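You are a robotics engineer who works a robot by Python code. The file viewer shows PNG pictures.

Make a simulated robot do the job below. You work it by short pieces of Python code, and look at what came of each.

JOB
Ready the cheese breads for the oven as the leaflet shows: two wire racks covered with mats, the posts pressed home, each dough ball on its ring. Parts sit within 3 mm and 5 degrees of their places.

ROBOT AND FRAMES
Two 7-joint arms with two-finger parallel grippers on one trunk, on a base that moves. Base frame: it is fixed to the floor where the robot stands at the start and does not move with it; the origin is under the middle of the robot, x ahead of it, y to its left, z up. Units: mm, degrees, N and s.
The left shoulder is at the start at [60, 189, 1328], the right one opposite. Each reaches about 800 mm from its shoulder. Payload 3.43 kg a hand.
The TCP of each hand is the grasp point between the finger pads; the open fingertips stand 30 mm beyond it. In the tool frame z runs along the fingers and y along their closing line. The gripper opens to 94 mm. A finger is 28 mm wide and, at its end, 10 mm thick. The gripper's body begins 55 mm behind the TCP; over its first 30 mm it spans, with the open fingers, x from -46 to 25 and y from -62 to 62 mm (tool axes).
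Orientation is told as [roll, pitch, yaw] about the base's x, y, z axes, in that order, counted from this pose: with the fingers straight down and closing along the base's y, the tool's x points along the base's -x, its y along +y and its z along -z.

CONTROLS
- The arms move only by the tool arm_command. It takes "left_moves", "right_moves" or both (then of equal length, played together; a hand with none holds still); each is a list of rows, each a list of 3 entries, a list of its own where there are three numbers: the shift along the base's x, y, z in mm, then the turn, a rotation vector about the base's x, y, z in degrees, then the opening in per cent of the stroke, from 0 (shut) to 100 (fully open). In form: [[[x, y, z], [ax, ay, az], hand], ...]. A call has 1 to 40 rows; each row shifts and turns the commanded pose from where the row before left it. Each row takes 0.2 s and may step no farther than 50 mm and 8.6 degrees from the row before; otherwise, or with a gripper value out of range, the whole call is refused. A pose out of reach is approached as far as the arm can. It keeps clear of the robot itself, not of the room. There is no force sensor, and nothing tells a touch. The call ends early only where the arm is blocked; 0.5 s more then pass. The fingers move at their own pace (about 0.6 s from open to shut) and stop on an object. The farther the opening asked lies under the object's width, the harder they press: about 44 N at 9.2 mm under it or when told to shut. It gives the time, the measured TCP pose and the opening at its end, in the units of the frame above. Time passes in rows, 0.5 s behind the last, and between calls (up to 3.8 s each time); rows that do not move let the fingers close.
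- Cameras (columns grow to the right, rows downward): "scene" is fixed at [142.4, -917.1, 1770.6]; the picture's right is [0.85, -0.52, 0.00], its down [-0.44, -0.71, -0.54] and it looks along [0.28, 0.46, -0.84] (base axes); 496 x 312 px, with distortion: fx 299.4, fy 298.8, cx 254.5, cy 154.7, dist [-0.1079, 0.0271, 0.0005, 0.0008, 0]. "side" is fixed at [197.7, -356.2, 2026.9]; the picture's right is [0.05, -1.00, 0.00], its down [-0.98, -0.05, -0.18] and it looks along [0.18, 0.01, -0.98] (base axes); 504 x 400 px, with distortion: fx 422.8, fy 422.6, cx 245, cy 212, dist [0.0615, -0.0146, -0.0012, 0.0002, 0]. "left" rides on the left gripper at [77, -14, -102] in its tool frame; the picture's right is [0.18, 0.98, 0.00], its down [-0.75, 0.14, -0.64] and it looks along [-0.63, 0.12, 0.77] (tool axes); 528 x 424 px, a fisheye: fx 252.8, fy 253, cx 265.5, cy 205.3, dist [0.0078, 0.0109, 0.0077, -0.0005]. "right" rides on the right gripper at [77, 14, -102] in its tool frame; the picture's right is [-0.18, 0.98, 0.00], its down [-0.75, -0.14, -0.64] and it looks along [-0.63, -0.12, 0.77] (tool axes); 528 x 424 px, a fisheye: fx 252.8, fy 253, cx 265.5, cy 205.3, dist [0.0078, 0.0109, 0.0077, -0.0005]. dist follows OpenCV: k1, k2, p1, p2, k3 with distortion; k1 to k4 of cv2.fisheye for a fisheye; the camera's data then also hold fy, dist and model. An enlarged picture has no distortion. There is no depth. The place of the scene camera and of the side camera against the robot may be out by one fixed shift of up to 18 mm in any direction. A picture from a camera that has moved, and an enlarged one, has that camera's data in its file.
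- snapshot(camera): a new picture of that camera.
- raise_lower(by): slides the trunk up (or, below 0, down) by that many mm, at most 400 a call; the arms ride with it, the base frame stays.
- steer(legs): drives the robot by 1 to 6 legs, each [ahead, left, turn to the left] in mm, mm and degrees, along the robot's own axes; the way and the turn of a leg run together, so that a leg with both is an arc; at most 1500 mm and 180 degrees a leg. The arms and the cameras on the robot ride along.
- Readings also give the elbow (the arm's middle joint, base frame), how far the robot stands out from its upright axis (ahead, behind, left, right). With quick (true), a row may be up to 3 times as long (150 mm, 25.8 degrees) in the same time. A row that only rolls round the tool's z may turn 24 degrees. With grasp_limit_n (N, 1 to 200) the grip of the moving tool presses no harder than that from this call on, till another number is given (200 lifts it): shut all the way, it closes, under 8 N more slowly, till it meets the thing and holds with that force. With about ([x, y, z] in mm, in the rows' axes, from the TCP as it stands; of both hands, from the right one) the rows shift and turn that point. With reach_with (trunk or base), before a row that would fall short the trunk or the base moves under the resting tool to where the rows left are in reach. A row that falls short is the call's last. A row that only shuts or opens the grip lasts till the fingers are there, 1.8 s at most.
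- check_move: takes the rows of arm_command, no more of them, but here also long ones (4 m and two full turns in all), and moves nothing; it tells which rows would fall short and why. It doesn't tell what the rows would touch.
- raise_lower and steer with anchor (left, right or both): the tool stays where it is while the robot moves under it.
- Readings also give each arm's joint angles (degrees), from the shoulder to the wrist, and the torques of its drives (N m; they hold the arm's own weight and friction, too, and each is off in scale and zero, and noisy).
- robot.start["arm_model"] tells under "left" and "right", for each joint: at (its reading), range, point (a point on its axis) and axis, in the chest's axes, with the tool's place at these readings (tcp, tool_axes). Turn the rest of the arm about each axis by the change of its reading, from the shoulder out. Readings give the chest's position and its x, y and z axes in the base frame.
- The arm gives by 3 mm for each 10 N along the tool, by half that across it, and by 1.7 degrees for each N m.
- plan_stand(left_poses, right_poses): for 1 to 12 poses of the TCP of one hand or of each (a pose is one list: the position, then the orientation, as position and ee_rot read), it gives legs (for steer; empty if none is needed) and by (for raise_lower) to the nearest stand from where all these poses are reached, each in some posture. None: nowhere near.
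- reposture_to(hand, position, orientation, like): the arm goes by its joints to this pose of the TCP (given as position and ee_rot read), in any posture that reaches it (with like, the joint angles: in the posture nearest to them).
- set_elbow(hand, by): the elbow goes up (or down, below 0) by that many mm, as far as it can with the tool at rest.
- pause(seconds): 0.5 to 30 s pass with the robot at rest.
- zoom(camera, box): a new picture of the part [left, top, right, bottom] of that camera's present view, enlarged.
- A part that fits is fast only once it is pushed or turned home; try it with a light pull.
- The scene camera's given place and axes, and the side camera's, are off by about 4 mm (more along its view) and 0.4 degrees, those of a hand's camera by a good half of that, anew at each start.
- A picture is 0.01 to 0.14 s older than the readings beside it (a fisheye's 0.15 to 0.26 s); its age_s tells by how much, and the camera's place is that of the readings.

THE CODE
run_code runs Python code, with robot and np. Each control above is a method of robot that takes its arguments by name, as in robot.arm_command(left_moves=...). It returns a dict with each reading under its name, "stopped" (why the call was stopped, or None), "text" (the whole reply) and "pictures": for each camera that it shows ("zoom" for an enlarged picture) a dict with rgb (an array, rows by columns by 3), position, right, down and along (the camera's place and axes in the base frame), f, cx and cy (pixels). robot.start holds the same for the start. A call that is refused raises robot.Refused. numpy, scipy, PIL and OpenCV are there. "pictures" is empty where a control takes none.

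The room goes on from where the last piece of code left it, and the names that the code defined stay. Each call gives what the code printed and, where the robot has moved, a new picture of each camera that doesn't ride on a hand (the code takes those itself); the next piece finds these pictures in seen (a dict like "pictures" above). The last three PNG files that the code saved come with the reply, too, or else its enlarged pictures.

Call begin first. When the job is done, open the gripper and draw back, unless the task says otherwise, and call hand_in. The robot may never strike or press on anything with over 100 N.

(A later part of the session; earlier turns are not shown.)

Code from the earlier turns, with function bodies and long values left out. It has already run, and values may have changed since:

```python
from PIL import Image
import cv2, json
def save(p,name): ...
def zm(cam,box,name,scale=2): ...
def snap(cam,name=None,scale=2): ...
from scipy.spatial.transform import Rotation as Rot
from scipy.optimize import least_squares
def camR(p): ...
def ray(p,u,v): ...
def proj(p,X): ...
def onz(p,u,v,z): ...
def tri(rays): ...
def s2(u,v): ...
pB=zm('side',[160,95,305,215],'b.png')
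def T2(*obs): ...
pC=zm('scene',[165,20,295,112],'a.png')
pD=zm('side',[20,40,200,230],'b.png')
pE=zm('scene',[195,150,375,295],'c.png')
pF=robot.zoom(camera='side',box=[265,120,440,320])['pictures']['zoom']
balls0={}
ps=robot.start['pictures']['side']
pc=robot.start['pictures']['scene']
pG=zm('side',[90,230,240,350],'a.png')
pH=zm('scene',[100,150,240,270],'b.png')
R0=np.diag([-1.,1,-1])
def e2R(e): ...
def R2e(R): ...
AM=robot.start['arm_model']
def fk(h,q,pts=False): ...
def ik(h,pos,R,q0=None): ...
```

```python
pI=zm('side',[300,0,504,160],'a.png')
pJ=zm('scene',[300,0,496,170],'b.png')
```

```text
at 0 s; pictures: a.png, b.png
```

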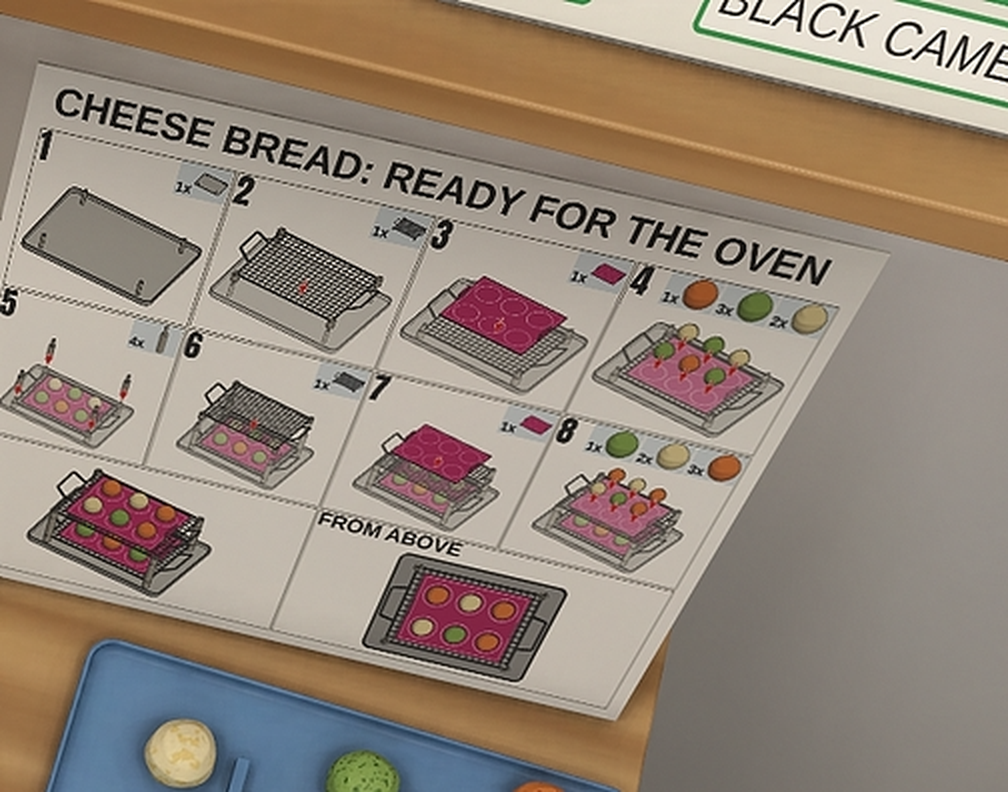

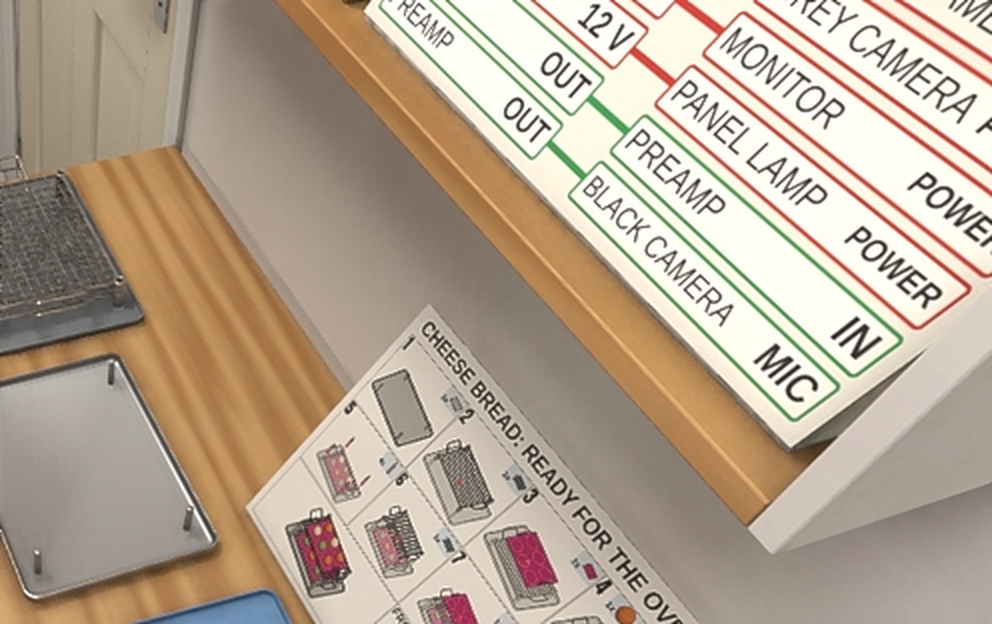

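```python
TH=-12.5
def Rz(a): return Rot.from_euler('z',a,degrees=True).as_matrix()
RT=Rz(TH)
def toT(X): return np.array(X,float)@RT      # base -> table (u,v,z)
def toB(U): return np.array(U,float)@RT.T
X,e=T2((pI,698,28),(pJ,574,196)); print('sign',toT(X),e)
X,e=T2((pI,37,63),(pJ,428,304)); print('leaf top left',toT(X),e)
X,e=T2((pB,838,126),(pJ,247,511)); print('leaf bottom left',toT(X),e)
X,e=T2((pI,617,720),(pE,862,352)); print('leaf bottom right',toT(X),e)
# shelf lower front edge
for z in [1250,1300,1350,1400]:
    print(z,toT(onz(pI,*s2(500,160),z)),toT(onz(pJ,*s2(745,523),z)))
for k,v in balls0.items(): print(k,toT(v))
```

```text
sign [ 791.64 -492.89 1398.27] [0.5308567098830965, 0.5308567098831536]
leaf top left [ 941.59 -275.56 1087.12] [2.4745623941114276, 2.474562394111106]
leaf bottom left [ 795.49 -280.15  816.09] [3.2059746811975818, 3.2059746811976564]
leaf bottom right [ 803.65 -701.97  824.93] [0.595457011727115, 0.5954570117274521]
1250 [ 834.67 -471.02 1250.  ] [ 880.98 -658.42 1250.  ]
1300 [ 798.34 -460.33 1300.  ] [ 828.78 -678.22 1300.  ]
1350 [ 762.   -449.64 1350.  ] [ 776.59 -698.01 1350.  ]
1400 [ 725.67 -438.96 1400.  ] [ 724.39 -717.81 1400.  ]
W1 [ 710.12 -454.79  836.25]
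G1 [ 624.22 -449.67  835.99]
W2 [ 658.88 -524.32  838.26]
G2 [ 719.69 -561.92  835.5 ]
W3 [ 674.33 -644.24  835.39]
O1 [ 727.72 -664.97  836.65]
G3 [ 508.91 -452.03  838.71]
G4 [ 423.99 -451.8   836.36]
O2 [ 356.85 -447.22  836.73]
O3 [ 361.32 -509.    837.44]
O4 [ 368.08 -571.91  835.84]
W4 [ 345.73 -667.65  835.94]
m1 [ 415.64 -517.39  821.85]
m2 [ 622.28 -524.18  829.54]
m3 [ 617.26 -685.75  826.75]
m4 [ 410.22 -676.48  823.75]
tNR [ 313.   -726.44  809.66]
at 0 s; pictures: none, as the robot has not moved
```

```python
S=dict(robot.start)
def upd(r):
    global S
    for k,v in r.items():
        if k not in('pictures',): S[k]=v
    if r.get('stopped'): print('STOPPED:',r['stopped'])
    return r
def pose(h):  # in table axes
    return toT(S[h+'_position']), RT.T@e2R(S[h+'_ee_rot'])
def st(j=False):
    for h in('left','right'):
        p,R=pose(h); print(h,p,R2e(R),'open',S[h+'_opening'], ('q',S[h+'_joint angles']) if j else '')
    print('t',S['t'],'base',toT(list(S['robot x, y, heading'][:2])+[0])[:2],S['robot x, y, heading'][2],'chest',toT(S['chest position']))
OP={'left':100,'right':100}
def prof(n,smooth):
    s=np.arange(n+1)/n
    if smooth and n>=4: s=0.5*s+0.5*(0.5-0.5*np.cos(np.pi*s))
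    return np.diff(s)
def mkrows(d,rv,n,op,smooth=True):
    return [[list(map(float,toB(d)*w)),list(map(float,toB(rv)*w)),float(op)] for w in prof(n,smooth)]
def delta(h,pos=None,e=None):
    p,R=pose(h)
    d=np.zeros(3) if pos is None else np.array(pos,float)-p
    if e is None: rv=np.zeros(3)
    else:
        Rt=e if np.shape(e)==(3,3) else e2R(e)
        rv=np.degrees(Rot.from_matrix(Rt@R.T).as_rotvec())
    return d,rv
def rel(left=None,right=None,step=30,astep=6,n=None,check=False,**kw):
    # left/right = (d, rv) in table axes
    L={h:(np.array(x[0],float),np.array(x[1],float)) for h,x in(('left',left),('right',right)) if x is not None}
    if n is None:
        n=max(1,*[int(np.ceil(max(np.linalg.norm(d)/step,np.linalg.norm(rv)/astep))) for d,rv in L.values()])
    n=min(n,40)
    args={h+'_moves':mkrows(d,rv,n,OP[h]) for h,(d,rv) in L.items()}
    if check:
        r=robot.check_move(**args); print(r['text']); return r
    r=upd(robot.arm_command(**args,**kw)); return r
def go(left=None,right=None,**kw):
    return rel(left=None if left is None else delta('left',*left),right=None if right is None else delta('right',*right),**kw)
Z3=[0,0,0]
def grip(left=None,right=None,n=1,**kw):
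    args={}
    for h,o in(('left',left),('right',right)):
        if o is not None:
            OP[h]=o; args[h+'_moves']=[[Z3,Z3,float(o)]]*n
    return upd(robot.arm_command(**args,**kw))
def drive(u,v,hd=TH,**kw):
    x,y,h=S['robot x, y, heading']; c=np.array(S['chest position']); ax=np.array(S['chest axes'])
    h=np.degrees(np.arctan2(ax[0][1],ax[0][0]))
    tgt=toB([u,v,0]); d=tgt-np.array([c[0],c[1],0]); legs=[]
    if abs(hd-h)>0.7: legs.append([0,0,float(hd-h)]); h=hd
    dl=Rz(h).T@d; legs.append([float(dl[0]),float(dl[1]),0])
    return upd(robot.steer(legs=legs,**kw))
print(toT(onz(pc,130,57,0)),toT(onz(pc,200,42,0)))
r=drive(0,200); print(r['text']); st()
```

```text
[ -27.75 1626.2     0.  ] [ 640.72 1609.33    0.  ]
t: 2.9
left_position: [432.2, 56.9, 1099.3]
left_ee_rot: [0.0, 0.0, -12.3]
left_opening: 94.0
left_joint angles: [-34.6, 42.5, 8.6, 97.1, 0.1, 31.7, 34.5]
left_joint torques: [-0.63, -16.19, -7.68, -3.52, -0.05, -0.08, 0.08]
left_elbow: [314.2, 183.1, 1517.4]
right_position: [-8.2, -350.1, 1153.0]
right_ee_rot: [-0.1, 0.1, -12.4]
right_opening: 94.2
right_joint angles: [88.8, 18.8, 24.0, 105.5, -0.1, 31.7, -88.7]
right_joint torques: [0.15, -9.29, -10.32, -2.48, -0.11, -0.02, 0.02]
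right_elbow: [26.4, -178.6, 1573.1]
trunk travel left (down, up): [-900.0, 90.0]
robot x, y, heading: [43.0, 198.2, -12.4]
stands out: [465.0, 257.0, 280.0, 607.0]
chest position: [43.8, 197.9, 1327.9]
chest axes: [[0.9767, -0.2145, -0.0005], [0.2145, 0.9767, 0.0001], [0.0004, -0.0003, 1.0]]
left [ 409.64  149.1  1099.3 ] [0.  0.  0.2] open 94.0 
right [  67.77 -343.58 1153.  ] [-0.1  0.1  0.1] open 94.2 
t 2.9 base [ -0.92 202.81] -12.4 chest [  -0.07  202.69 1327.9 ]
at 3 s; pictures: scene, side
```

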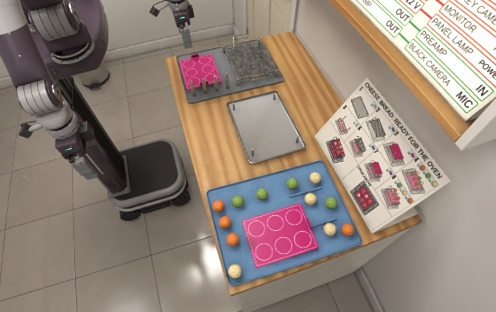

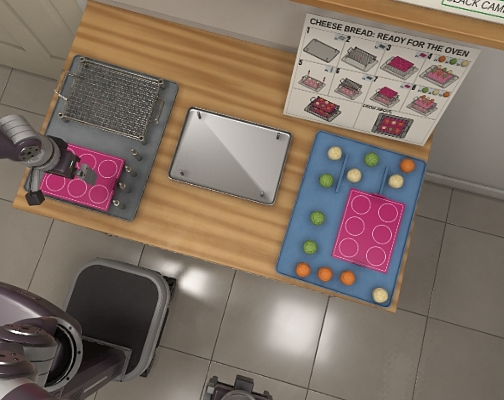

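```python
go(left=([440,370,1150],[0,0,0]),right=([440,30,1150],[0,0,0]),check=True)
r=go(left=([440,370,1150],[0,0,0]),right=([440,30,1150],[0,0,0])); st(True)
r=upd(robot.raise_lower(by=-110)); st(True)
snap('left','a.png');snap('right','b.png')
```

```text
every row is in reach
left [ 439.68  371.67 1151.3 ] [0.  0.  0.2] open 94.0 ('q', [-3.0, 28.9, 10.5, 108.2, 0.0, 32.4, 3.0])
right [ 439.21   28.64 1150.3 ] [-0.   0.1  0.1] open 94.2 ('q', [-2.3, 22.3, 23.3, 100.4, 0.1, 34.0, 2.2])
t 7.6 base [ -0.99 202.69] -12.4 chest [   1.78  201.26 1327.8 ]
left [ 438.7   370.54 1041.8 ] [0.  0.  0.2] open 94.0 ('q', [-3.1, 29.0, 10.3, 108.3, -0.1, 32.3, 3.1])
right [ 440.11   29.66 1040.1 ] [0.  0.  0.1] open 94.2 ('q', [-2.3, 22.1, 23.8, 99.9, 0.1, 34.2, 2.2])
t 9.6 base [ -0.99 202.69] -12.4 chest [   1.34  202.8  1217.9 ]
at 10 s; pictures: scene, side, a.png, b.png
```

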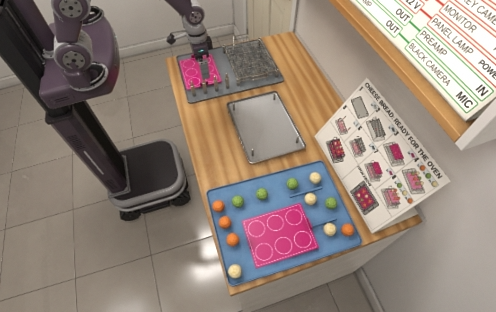

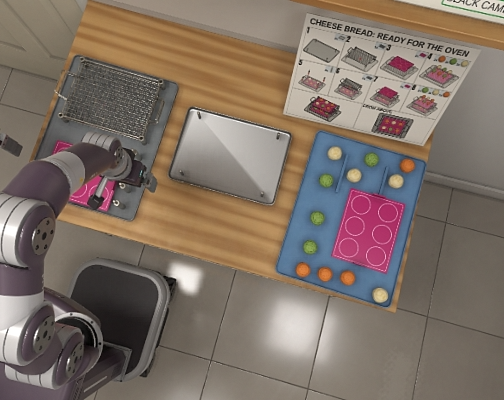

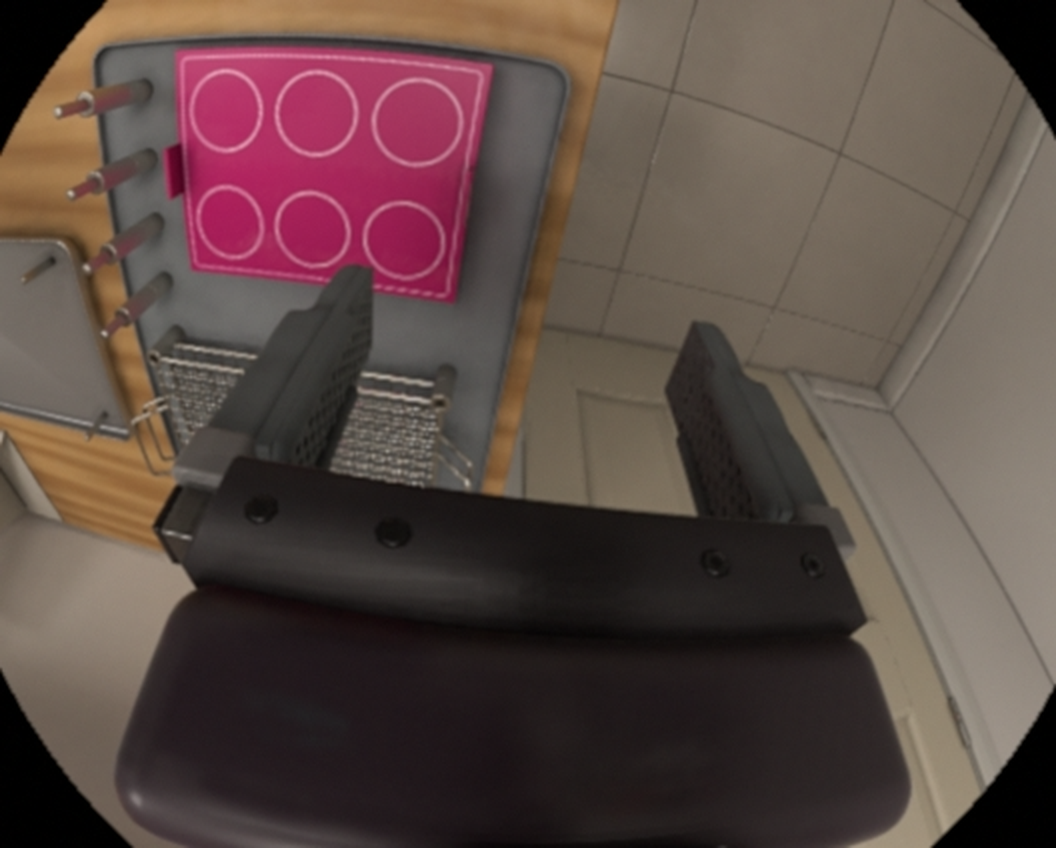

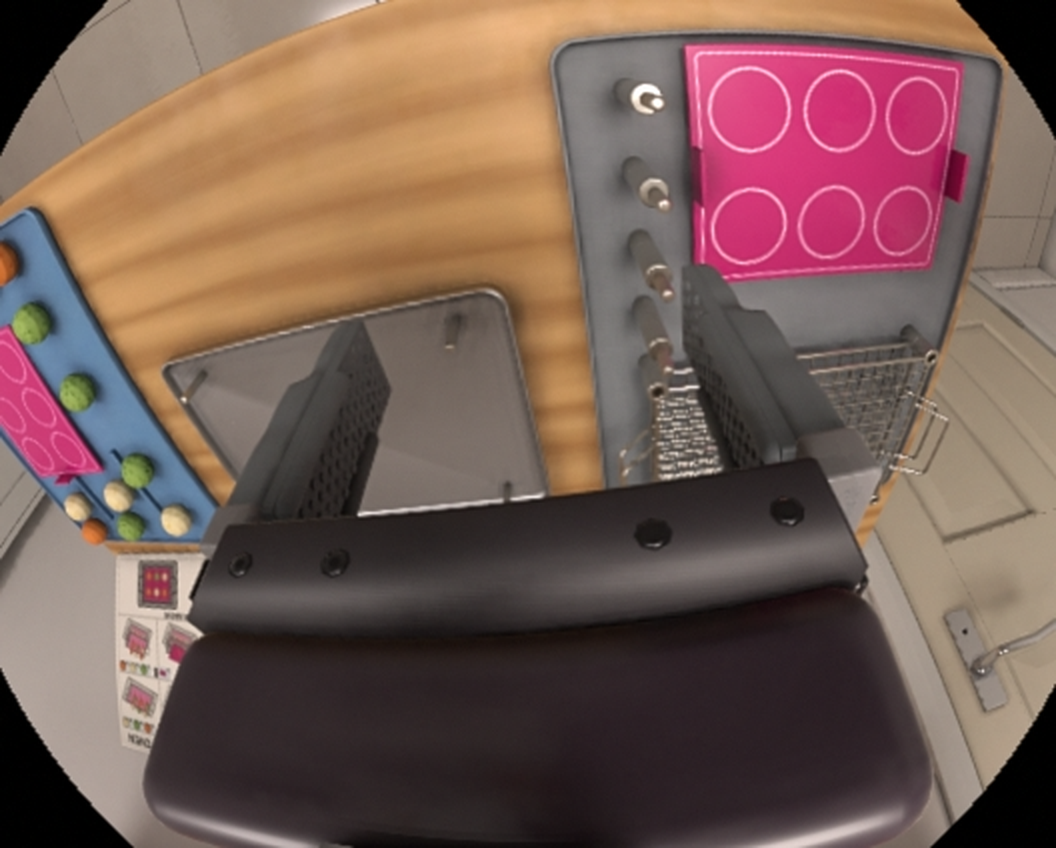

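```python
CAMT={'left':dict(pos=np.array([77.,-14,-102])),'right':dict(pos=np.array([77.,14,-102]))}
last={}
def curcam(cam):
    if cam in('scene','side'): return robot.start['pictures'][cam]
    return robot.snapshot(camera=cam)['pictures'][cam]
def look(cam,U,w=90,name=None,scale=2,base=None,flip=False):
    b=base or curcam(cam)
    u,v=proj(b,toB(U))[0]; H,W=b['rgb'].shape[:2]; h=w*H/W
    l=min(max(u-w/2,0),W-w); t=min(max(v-h/2,0),H-h)
    r=robot.zoom(camera=cam,box=[int(round(l)),int(round(t)),int(round(l+w)),int(round(t+h))]); p=r['pictures']['zoom']
    p['cam']=cam
    if cam in('left','right'):
        p['tcp']=np.array(S[cam+'_position']); p['rot']=np.array(S[cam+'_ee_rot'])
    if name:
        im=Image.fromarray(p['rgb']); im=im.resize((int(im.width*scale),int(im.height*scale)),Image.LANCZOS); im.save(name)
    return p
p=look('left',[420,94,865],110,'a.png'); print({k:v for k,v in p.items() if k!='rgb'},p['rgb'].shape)
p=look('right',[450,330,840],100,'b.png')
p=look('scene',[470,94,865],45,'c.png')
```

```text
{'position': array([ 431.5,  269.1, 1145. ]), 'right': array([0.03, 1.  , 0.  ]), 'down': array([ 0.77, -0.03,  0.64]), 'along': array([ 0.64, -0.02, -0.77]), 'f': 309.5, 'cx': 663.5, 'cy': 663.5, 'age_s': 0.246, 'cam': 'left', 'tcp': array([ 508.5,  266.8, 1041.8]), 'rot': array([  0. ,   0. , -12.3])} (528, 528, 3)
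at 10 s; pictures: a.png, b.png, c.png
```

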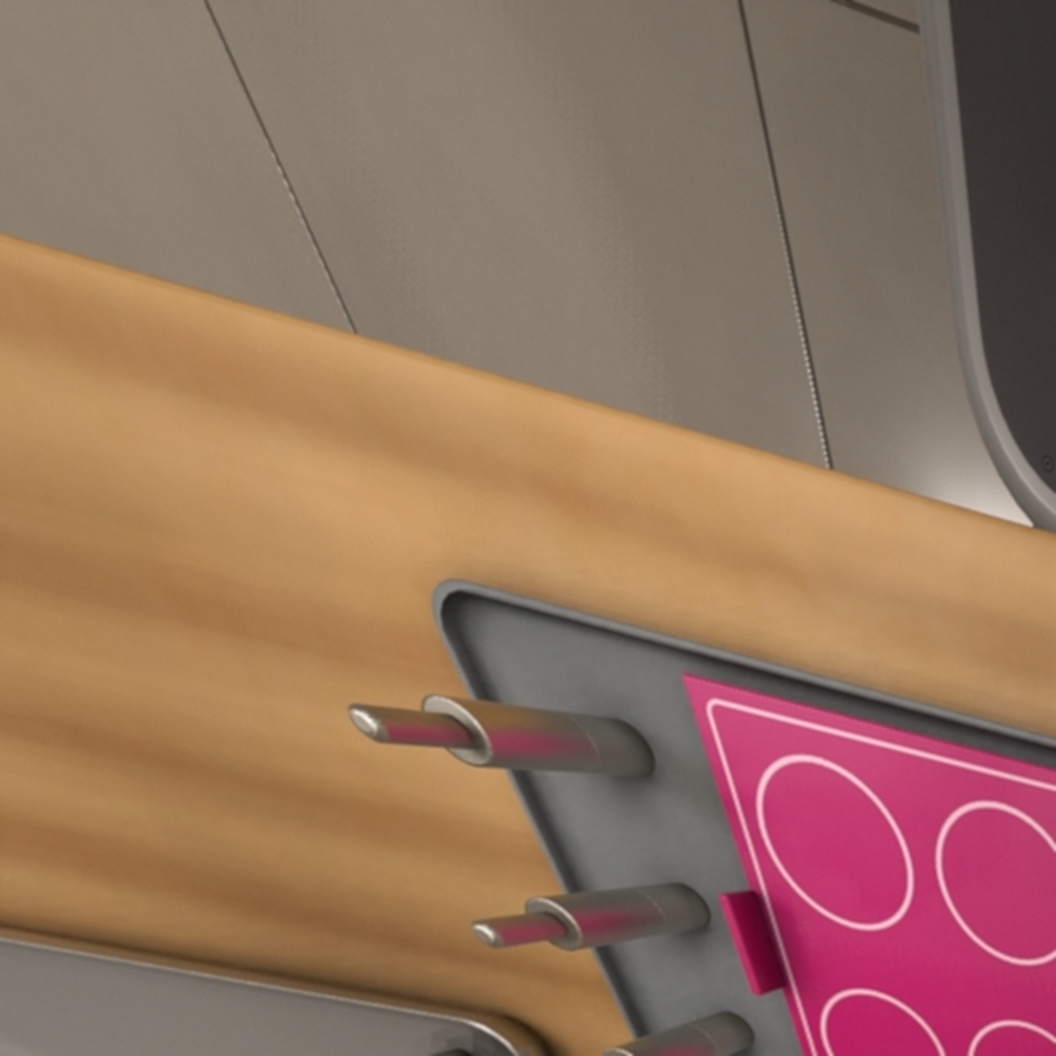

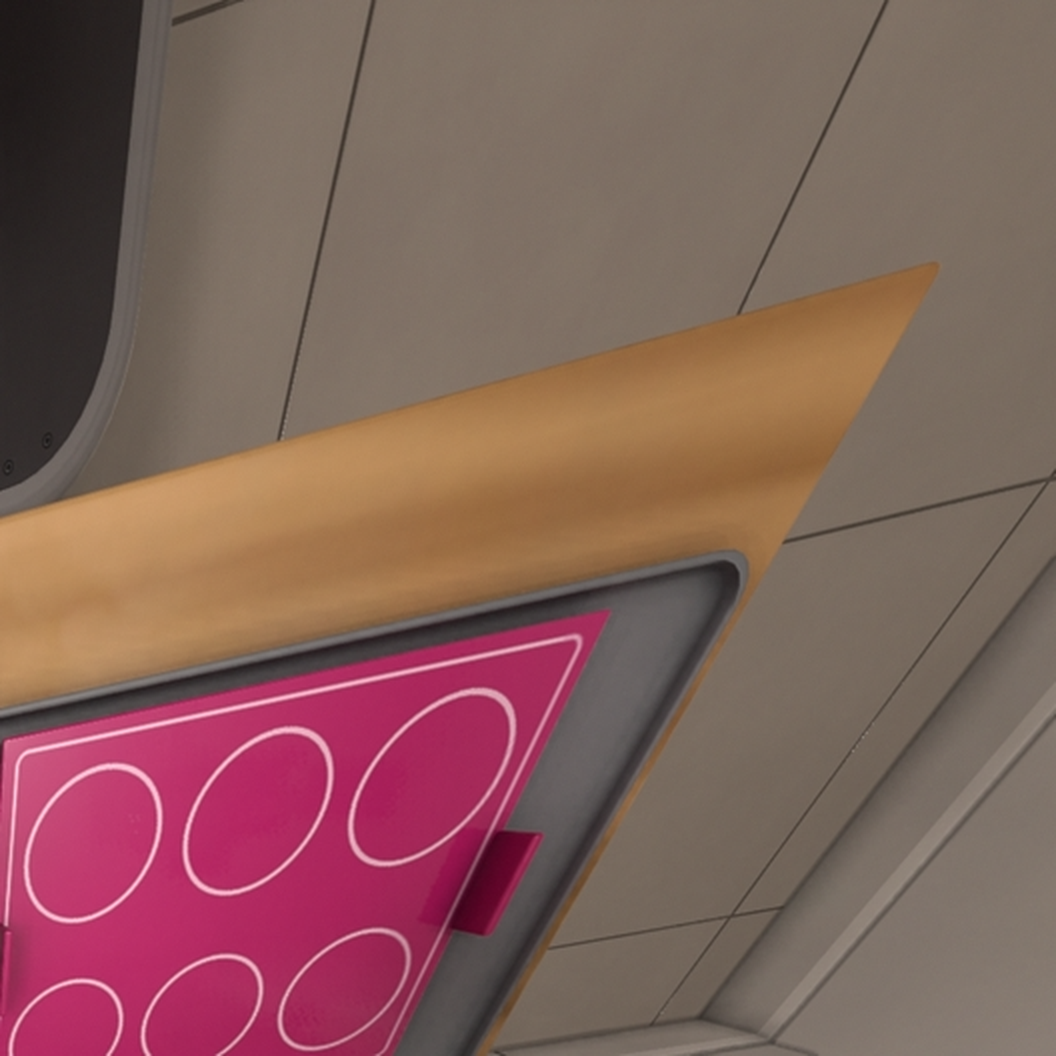

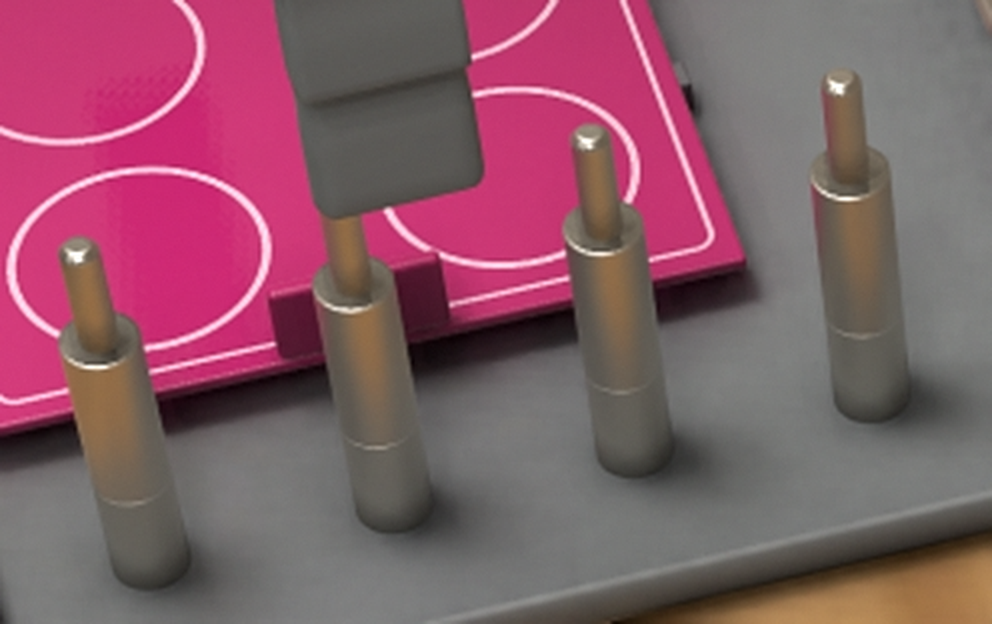

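```python
from scipy import ndimage as ndi
def sample(p,U,ch=None):
    uv=proj(p,toB(U)); im=p['rgb'].astype(np.float32)
    if ch is not None: return ndi.map_coordinates(im[...,ch],[uv[:,1],uv[:,0]],order=1,mode='constant',cval=np.nan)
    return np.stack([ndi.map_coordinates(im[...,c],[uv[:,1],uv[:,0]],order=1,mode='constant',cval=0) for c in range(3)],-1)
def rect(p,c,half,z,ppm=3,name=None,grid=10,marks=()):
    hu,hv=(half,half) if np.isscalar(half) else half
    us=c[0]+hu-np.arange(int(2*hu*ppm))/ppm; vs=c[1]+hv-np.arange(int(2*hv*ppm))/ppm
    UU,VV=np.meshgrid(us,vs,indexing='ij'); U=np.c_[UU.ravel(),VV.ravel(),np.full(UU.size,z)]
    uv=proj(p,toB(U)).reshape(UU.shape+(2,)).astype(np.float32)
    im=cv2.remap(p['rgb'],uv[...,0],uv[...,1],cv2.INTER_CUBIC)
    im=np.ascontiguousarray(im)
    if grid:
        for u in np.arange(np.ceil(us[-1]/grid)*grid,us[0],grid):
            y=int(round((us[0]-u)*ppm)); cv2.line(im,(0,y),(8,y),(255,255,0),1); cv2.putText(im,'%d'%u,(10,y+4),0,0.35,(255,255,0),1)
        for v in np.arange(np.ceil(vs[-1]/grid)*grid,vs[0],grid):
            x=int(round((vs[0]-v)*ppm)); cv2.line(im,(x,0),(x,8),(255,255,0),1); cv2.putText(im,'%d'%v,(x-12,20),0,0.35,(255,255,0),1)
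    for m in marks:
        x=(vs[0]-m[1])*ppm; y=(us[0]-m[0])*ppm
        if len(m)>2 and m[2]: cv2.circle(im,(int(x*16),int(y*16)),int(m[2]*ppm*16),(0,255,0),1,cv2.LINE_AA,4)
        else: cv2.drawMarker(im,(int(round(x)),int(round(y))),(0,255,0),cv2.MARKER_CROSS,10,1)
    if name: Image.fromarray(im).save(name)
    return im
def fitring(p,c,z,r0=27.5,win=7,minfrac=0.5):
    c=np.array(c[:2],float); ang=np.radians(np.arange(0,360,5))
    for it,w in enumerate([win,4,3]):
        rr=np.arange(r0-w-2,r0+w+2.01,0.25)
        U=np.stack([c[0]+np.outer(np.cos(ang),rr),c[1]+np.outer(np.sin(ang),rr),np.full((len(ang),len(rr)),z)],-1).reshape(-1,3)
        rgb=sample(p,U).reshape(len(ang),len(rr),3); G=ndi.gaussian_filter1d(rgb[...,1],2,axis=1); pts=[]
        for i in range(len(ang)):
            g=G[i]; k=8+np.argmax(g[8:-8]); lo=max(k-16,0); hi=min(k+16,len(rr)-1)
            a,b=lo+np.argmin(g[lo:k+1]),k+np.argmin(g[k:hi+1])
            pink=lambda j: rgb[i,j,0]>1.5*rgb[i,j,1]+10
            base=max(g[a],g[b])
            if g[k]-base<18 or not(pink(a) and pink(b)): continue
            ww=np.clip(g[a:b+1]-(base+0.4*(g[k]-base)),0,None); r=(ww*rr[a:b+1]).sum()/ww.sum()
            pts.append(c+r*np.array([np.cos(ang[i]),np.sin(ang[i])]))
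        if len(pts)<minfrac*len(ang): return None
        pts=np.array(pts)
        s=least_squares(lambda x:np.linalg.norm(pts-x[:2],axis=1)-x[2],[*c,r0],loss='soft_l1',f_scale=0.3)
        c=s.x[:2]; r0=s.x[2]
    return np.array([c[0],c[1],z]),r0,len(pts),float(np.median(abs(s.fun)))
pl=snap('left'); pr=snap('right')
a=rect(pl,(470,210),(130,160),830,ppm=3,grid=20); b=rect(pr,(470,210),(130,160),830,ppm=3,grid=20)
Image.fromarray(a).save('a.png');Image.fromarray(b).save('b.png')
```

```text
at 10 s; pictures: a.png, b.png
```

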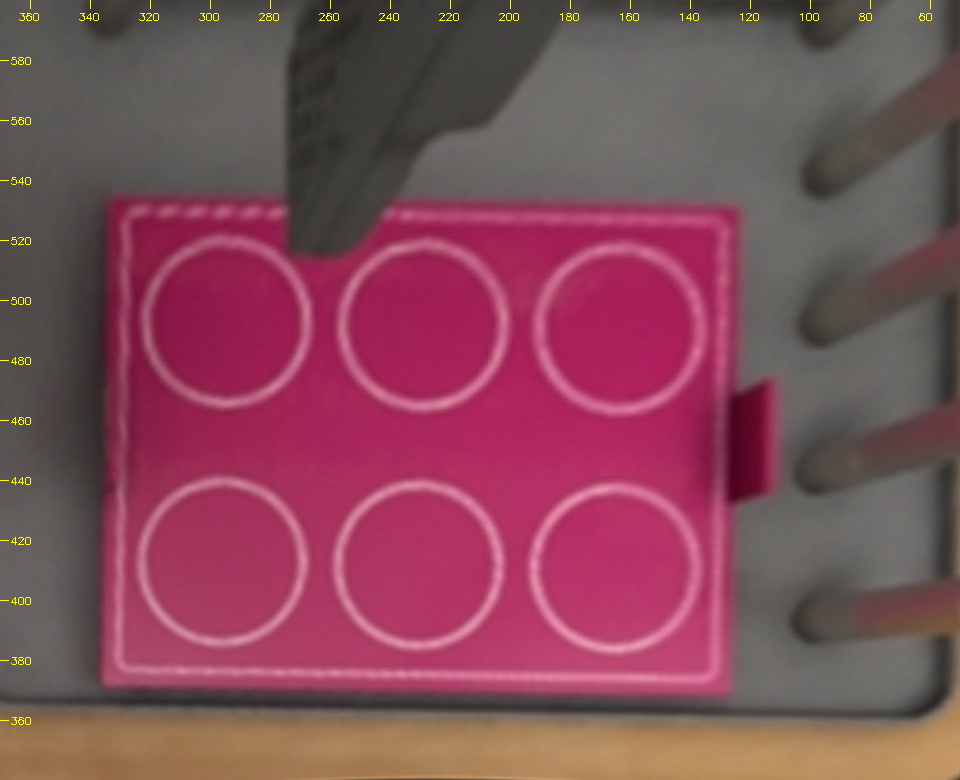

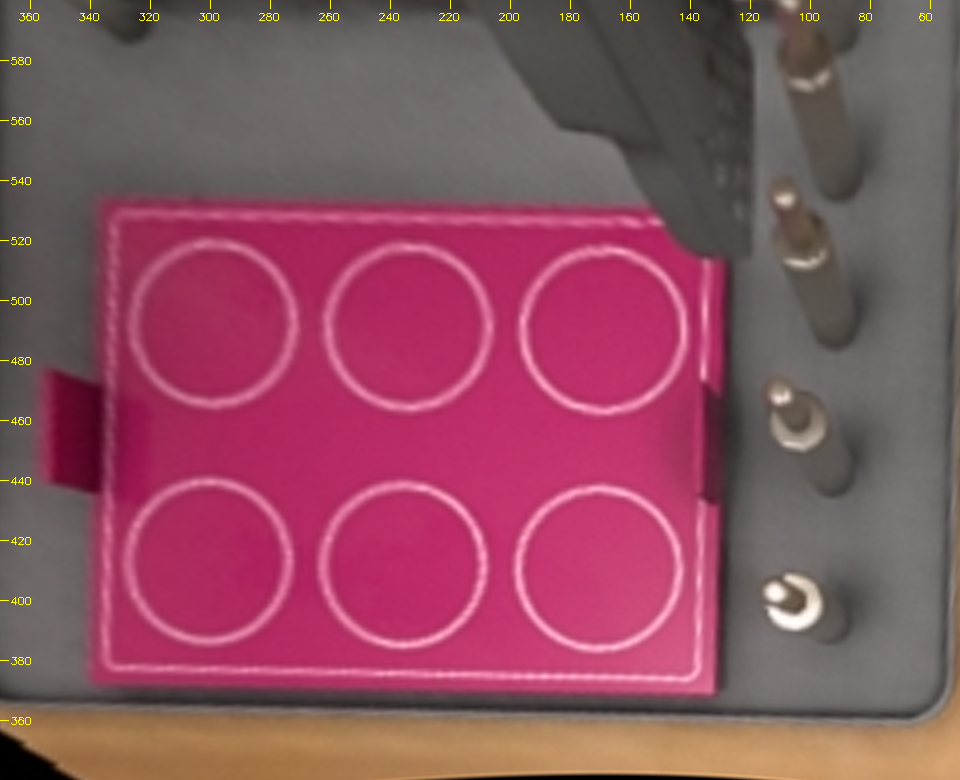

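```python
RING0=[np.array([u,v,835.]) for u in(492,412) for v in(297,232,167)]
def settle(t=0.5): return upd(robot.pause(seconds=t))
def shot(cam):
    r=robot.snapshot(camera=cam); p=r['pictures'][cam]; p['cam']=cam
    if cam in('left','right'):
        p['tcp']=np.array(S[cam+'_position']); p['rot']=np.array(S[cam+'_ee_rot'])
    return p
CAL=[]
def calview(h):
    settle(); p=shot(h); obs={}
    for i,c in enumerate(RING0):
        f=fitring(p,c,835,minfrac=0.7)
        if f is not None and f[3]<0.4 and abs(f[1]-27)<1.5: obs[i]=proj(p,toB(f[0]))[0]
    CAL.append((p,obs)); q,R=pose(h); print(h,q,R2e(R),len(obs),toT(S['chest position']))
calview('left');calview('right')
go(right=([440,-80,1040],[0,0,0]))
Ls=[([480,300,1040],[0,0,0]),([500,220,1000],[0,0,0]),([520,230,990],[0,0,30]),([500,200,990],[0,0,-30]),([540,260,1000],[0,-15,0]),([580,230,1000],[0,-25,0]),([480,230,1060],[0,10,0]),([500,170,1010],[-15,0,0]),([500,290,1010],[15,0,0]),([470,330,1000],[0,0,-50]),([460,230,980],[0,0,0])]
for P,e in Ls:
    r=go(left=(P,e)); calview('left')
```

```text
left [ 439.01  370.5  1041.4 ] [0.  0.  0.2] 6 [   1.75  202.79 1217.9 ]
right [ 439.44   29.   1039.6 ] [-0.   0.1  0.1] 6 [   1.85  202.81 1217.9 ]
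left [ 482.1   302.31 1038.3 ] [ 0.1  0.1 -0.4] 6 [   2.5  200.8 1218.4]
left [ 500.38  217.97 1002.6 ] [-0.1  0.2  0.1] 5 [   2.56  200.51 1218.4 ]
left [517.8  230.43 989.  ] [ 0.  -0.2 30. ] 5 [   2.64  200.63 1218.4 ]
left [501.07 201.02 990.3 ] [  0.1   0.3 -29.7] 4 [   2.56  200.51 1218.4 ]
left [539.17 261.09 999.7 ] [ -0.4 -15.1  -0.4] 1 [   2.52  200.7  1218.4 ]
left [ 580.09  228.06 1000.2 ] [  0.1 -25.1   0.4] 0 [   2.76  200.55 1218.4 ]
left [ 485.52  230.04 1055.3 ] [ 0.1  7.1 -0.1] 5 [   2.64  200.63 1218.4 ]
left [ 498.7  171.5 1009. ] [-14.8   0.2   0.2] 6 [   2.66  200.53 1218.4 ]
left [ 501.22  288.11 1011.3 ] [14.8  0.  -0.2] 3 [   2.62  200.72 1218.4 ]
left [ 470.99  330.68 1001.4 ] [  0.2  -0.1 -49.9] 4 [   2.45  201.   1218.4 ]
left [457.52 229.26 979.7 ] [-0.1  0.1  0. ] 6 [   2.44  200.58 1218.4 ]
at 35 s; pictures: scene, side
```

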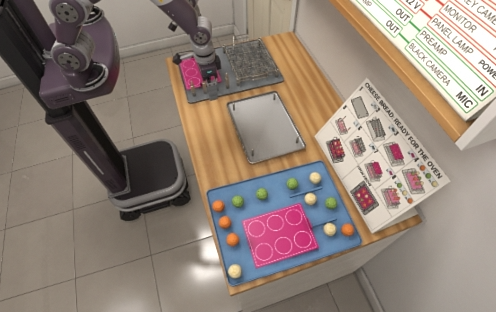

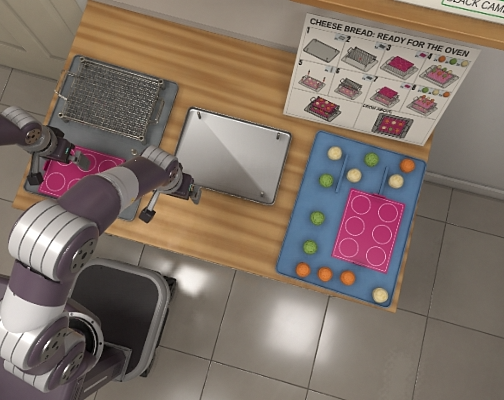

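```python
go(left=([440,480,1040],[0,0,0]))
Rs=[([470,120,1040],[0,0,0]),([490,220,1000],[0,0,0]),([490,230,1000],[0,0,-30]),([500,240,990],[0,0,30]),([480,200,1020],[0,-15,0]),([470,230,1060],[0,-25,0]),([460,230,1050],[0,6,0]),([490,170,1010],[-15,0,0]),([490,260,1010],[15,0,0]),([470,130,1000],[0,0,50]),([460,230,980],[0,0,0])]
for P,e in Rs:
    r=go(right=(P,e)); calview('right')
go(right=([400,-60,1060],[0,0,0]))
for P,e in [([480,260,1020],[0,-15,0]),([470,250,1060],[0,-25,0])]:
    r=go(left=(P,e)); calview('left')
go(left=([400,480,1060],[0,0,0])); st()
```

```text
right [ 468.8   121.55 1039.9 ] [ 0.2 -0.1 -0.2] 6 [   3.12  203.09 1218.9 ]
right [ 490.51  219.98 1000.4 ] [-0.1 -0.2 -0.2] 4 [   3.23  203.52 1218.9 ]
right [489.81 230.07 999.3 ] [ -0.2   0.1 -29.6] 5 [   3.32  203.54 1218.9 ]
right [500.46 240.73 990.4 ] [ 0.1  0.2 29.6] 4 [   3.3   203.64 1218.9 ]
right [ 479.44  198.78 1020.9 ] [ -0.1 -15.1   0.1] 3 [   2.93  203.46 1218.9 ]
right [ 469.66  230.42 1058.9 ] [  0.2 -25.    0.1] 3 [   2.81  203.53 1218.9 ]
right [ 458.28  229.53 1049.9 ] [0.1 5.6 0.1] 6 [   1.22  202.87 1218.1 ]
right [ 491.27  171.29 1009.2 ] [-15.1   0.1  -0.2] 4 [   1.34  202.8  1218.1 ]
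right [ 490.35  259.99 1010.8 ] [14.8  0.   0.1] 6 [   1.22  202.87 1218.1 ]
right [470.39 129.17 999.6 ] [ 0.3  0.2 49.9] 4 [   1.19  202.56 1218.1 ]
right [458.87 230.58 979.1 ] [-0.3  0.2  0.2] 6 [   1.2   202.97 1218.1 ]
left [ 479.96  258.82 1020.7 ] [  0.3 -14.9  -0.1] 3 [   2.3   201.68 1218.3 ]
left [ 469.42  250.44 1060.1 ] [ -0. -25.  -0.] 3 [   2.93  200.69 1220.1 ]
left [ 401.62  478.67 1058.2 ] [ 0.1 -0.4 -0. ] open 94.0 
right [ 401.42  -60.55 1062.1 ] [ 0.2 -0.5  0.2] open 94.2 
t 74.2 base [ -0.99 202.69] -12.4 chest [   1.46  202.72 1221.1 ]
at 74 s; pictures: scene, side
```

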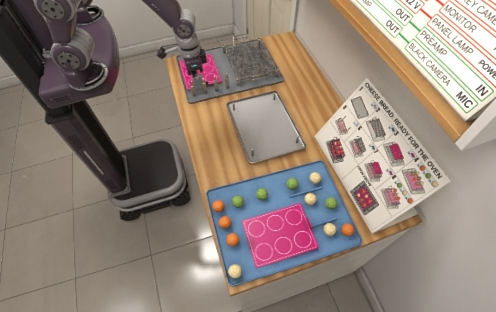

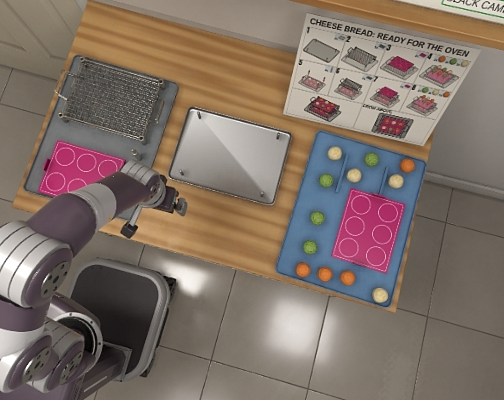

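```python
def corr(p,x):
    # x: 3 shift in camera axes (mm), 3 rotvec in camera axes (deg)
    q=dict(p); R=camR(p).T
    q['position']=np.array(p['position'])+R@x[:3]
    R2=R@Rot.from_rotvec(np.radians(x[3:6])).as_matrix()
    q['right'],q['down'],q['along']=R2[:,0],R2[:,1],R2[:,2]; return q
def ba(CAL,pervw=True):
    n=len(CAL)
    def f(x):
        L=x[:18].reshape(6,3); C={'left':x[18:24],'right':x[24:30]}; res=[]
        for k,(p,obs) in enumerate(CAL):
            if not obs: continue
            q=corr(p,C[p['cam']]+(x[30+6*k:36+6*k] if pervw else 0)); idx=list(obs)
            res+=list(((proj(q,toB(L[idx]))-np.array([obs[i] for i in idx]))/0.15).ravel())
        for c in C.values(): res+=list(c[:3]/2.5)+list(c[3:]/0.3)
        if pervw: res+=list((x[30:].reshape(-1,6)/np.array([.4,.4,.4,.07,.07,.07])).ravel())
        return np.array(res)
    x0=np.r_[np.ravel(RING0),np.zeros(12+(6*n if pervw else 0))]
    s=least_squares(f,x0); return s
s=ba(CAL,False); print(s.x[:18].reshape(6,3),s.x[18:30].reshape(2,6),np.sqrt(np.mean((s.fun*0.15)**2)))
s=ba(CAL,True); print(s.x[:18].reshape(6,3),s.x[18:30].reshape(2,6),np.sqrt(np.mean((s.fun)**2))); print(s.x[30:].reshape(-1,6))
cov=np.linalg.inv(s.jac.T@s.jac); print(np.sqrt(np.diag(cov))[:30])
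```

```text
[[489.67 298.17 832.43]
 [488.51 233.93 832.46]
 [487.39 169.64 832.67]
 [411.24 299.53 833.38]
 [410.18 235.43 832.9 ]
 [409.14 171.18 832.83]] [[ 0.8   1.61  3.55  0.74  0.06  0.33]
 [ 1.72 -2.31  1.37 -0.03  0.16 -0.26]] 0.39845568039449425
[[489.86 297.98 833.85]
 [488.72 233.95 833.9 ]
 [487.56 169.85 834.08]
 [411.75 299.39 833.99]
 [410.64 235.4  833.96]
 [409.53 171.28 834.02]] [[ 1.43 -0.52  2.4   0.16  0.02  0.14]
 [ 1.21 -1.62  0.93 -0.05  0.18 -0.05]] 0.4266958207088813
[[-0.24  0.06 -0.18  0.02 -0.04 -0.06]
 [-0.27 -0.3  -0.45  0.08  0.01 -0.05]
 [-0.16 -0.65 -0.05  0.1  -0.02  0.02]
 [ 0.44  0.12  0.17 -0.03  0.05  0.03]
 [-0.1  -0.03 -0.16  0.01  0.03 -0.05]
 [-0.04 -0.05  0.16 -0.01 -0.02  0.01]
 [-0.02 -0.32 -0.27  0.06  0.01 -0.01]
 [ 0.   -0.   -0.    0.   -0.    0.  ]
 [-0.08 -0.3  -0.32  0.08  0.01 -0.04]
 [ 0.16  0.64  0.51 -0.11 -0.02  0.05]
 [-0.19 -0.23 -0.01  0.02 -0.03  0.02]
 [ 0.36  0.01 -0.21 -0.    0.04  0.03]
 [-0.41  0.3   0.13 -0.04 -0.06 -0.  ]
 [-0.31 -0.09  0.25 -0.   -0.07 -0.03]
 [ 0.03  0.35  0.26 -0.06  0.01 -0.  ]
 [-0.13 -0.17 -0.19  0.03 -0.02 -0.  ]
 [-0.15  0.13 -0.21 -0.   -0.02 -0.01]
 [ 0.33  0.15 -0.17 -0.    0.04  0.04]
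 [ 0.34  0.16  0.12 -0.03  0.04  0.04]
 [ 0.09 -0.18  0.19  0.02  0.01  0.02]
 [-0.34 -0.38 -0.03  0.04 -0.03 -0.06]
 [ 0.07  0.5   0.1  -0.08 -0.02  0.02]
 [ 0.37 -0.04 -0.02  0.01  0.05  0.03]
 [ 0.02 -0.16  0.17  0.01  0.   -0.  ]
 [ 0.02  0.26  0.45 -0.07  0.    0.01]
 [ 0.29  0.18 -0.16 -0.01  0.05  0.02]]
[0.35 0.36 0.8  0.34 0.34 0.79 0.35 0.36 0.79 0.38 0.39 0.79 0.38 0.37 0.77 0.39 0.39 0.77 0.54 0.66 0.57 0.12 0.09 0.09 0.55 0.67 0.58 0.12 0.09
 0.09]
at 74 s; pictures: none, as the robot has not moved
```

```python
HE={'left':s.x[18:24].copy(),'right':s.x[24:30].copy()}
RINGG=s.x[:18].reshape(6,3).copy()
FIX={'scene':np.zeros(6),'side':np.zeros(6)}
def fix(p,cam):
    p['cam']=cam
    if cam in HE:
        p['tcp']=np.array(S[cam+'_position']); p['rot']=np.array(S[cam+'_ee_rot'])
        q=corr(p,HE[cam])
    else: q=corr(p,FIX[cam])
    q['raw']={k:v for k,v in p.items()}
    return q
def shot(cam,name=None,scale=2):
    p=fix(robot.snapshot(camera=cam)['pictures'][cam],cam)
    if name: sv(p,name,scale)
    return p
def sv(p,name,scale=2):
    im=Image.fromarray(p['rgb']); im=im.resize((int(im.width*scale),int(im.height*scale)),Image.LANCZOS); im.save(name)
def look(cam,U,w=90,name=None,scale=2,base=None):
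    b=base or (shot(cam) if cam in HE else corr(robot.start['pictures'][cam],FIX[cam]))
    u,v=proj(b,toB(U))[0]; H,W=b['rgb'].shape[:2]; h=w if cam in HE else w*H/W
    l=min(max(u-w/2,0),W-w); t=min(max(v-h/2,0),H-h)
    r=robot.zoom(camera=cam,box=[int(round(l)),int(round(t)),int(round(l+w)),int(round(t+h))]); p=fix(r['pictures']['zoom'],cam)
    if name: sv(p,name,scale)
    return p
r=drive(42,205); st()
go(left=([640,400,990],[0,-15,0]),right=([640,20,990],[0,-15,0])); settle(); st(True)
pl=look('left',[688,360,875],200,'a.png'); pr=look('right',[688,60,875],200,'b.png')
```

```text
left [ 445.3  481.7 1057.7] [-0.2 -0.1  0. ] open 94.0 
right [ 443.28  -57.62 1060.3 ] [ 0.2 -0.3  0.1] open 94.2 
t 75.6 base [ 38.07 199.26] -12.6 chest [  44.12  204.8  1220.9 ]
left [638.05 403.67 991.4 ] [  0.1 -15.2   0.1] open 94.0 ('q', [1.0, 53.7, 2.8, 83.1, 0.4, 25.1, -1.3])
right [638.58  18.76 990.7 ] [ -0.1 -15.1  -0. ] open 94.2 ('q', [-0.4, 44.3, 22.8, 69.3, -0.6, 28.3, 1.0])
t 78.3 base [ 37.98 199.24] -12.6 chest [  42.42  204.63 1219.2 ]
at 78 s; pictures: scene, side, a.png, b.png
```

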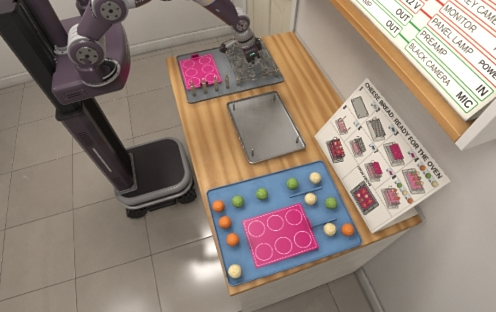

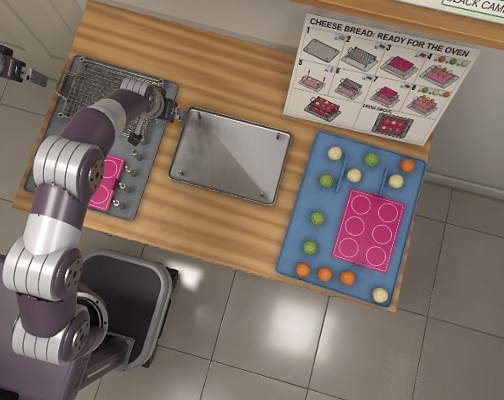

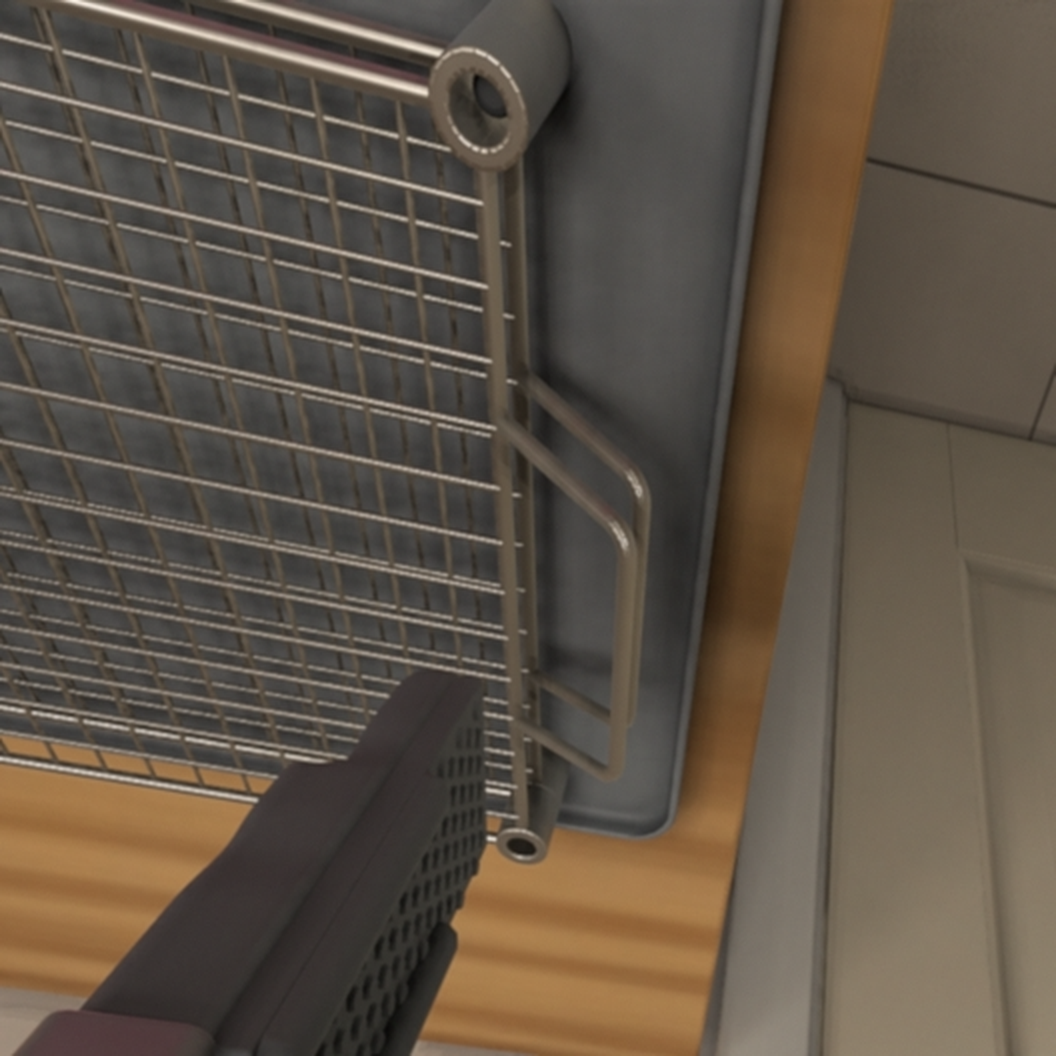

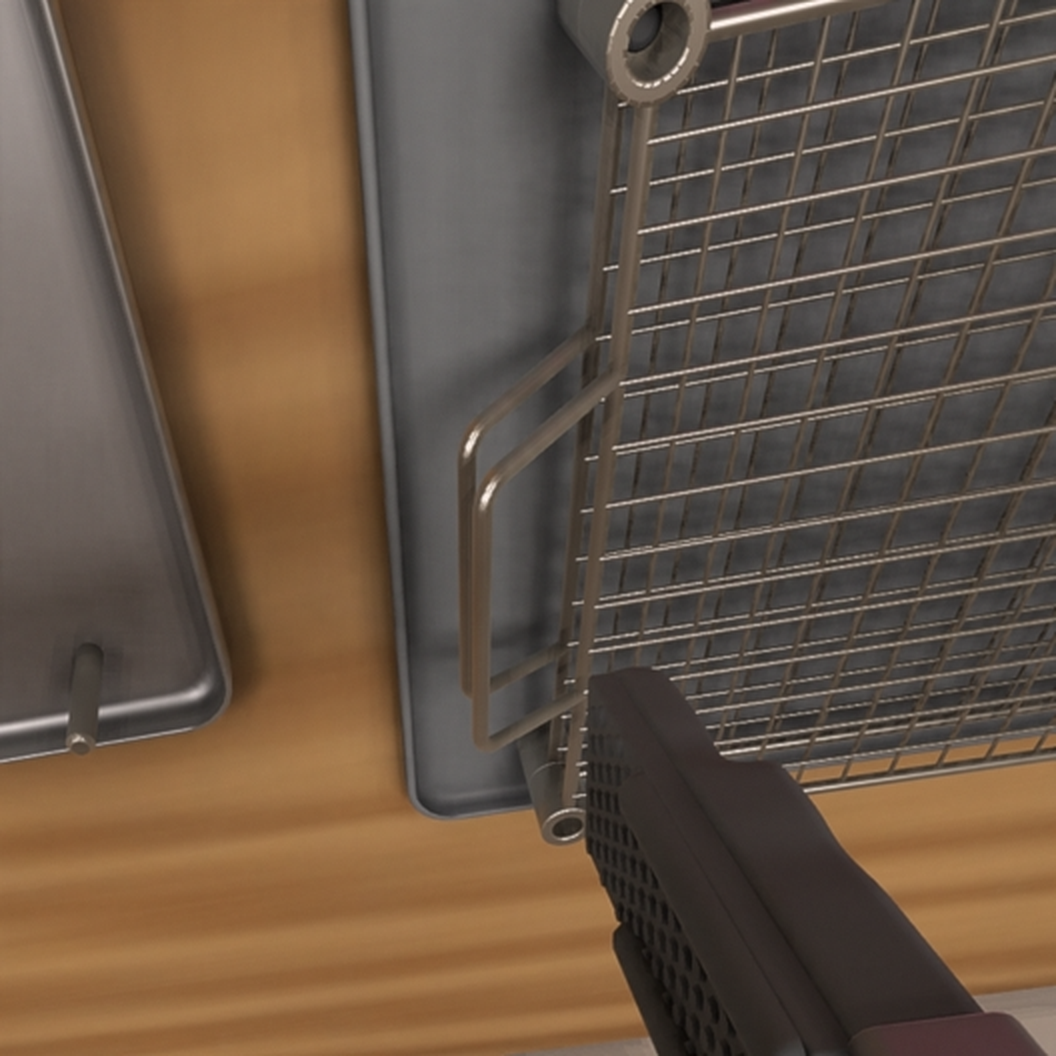

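```python
pl1,pr1=pl,pr
go(left=([640,300,990],[0,-15,0]),right=([640,125,990],[0,-15,0])); settle(); st()
pl2=look('left',[680,345,875],220,'a.png'); pr2=look('right',[680,75,875],220,'b.png')
```

```text
left [639.71 294.54 990.8 ] [  0.1 -15.2   0.1] open 94.0 
right [640.56 123.47 991.2 ] [ -0.1 -15.1  -0. ] open 94.2 
t 80.6 base [ 37.98 199.24] -12.6 chest [  42.49  204.75 1219.2 ]
at 81 s; pictures: scene, side, a.png, b.png
```

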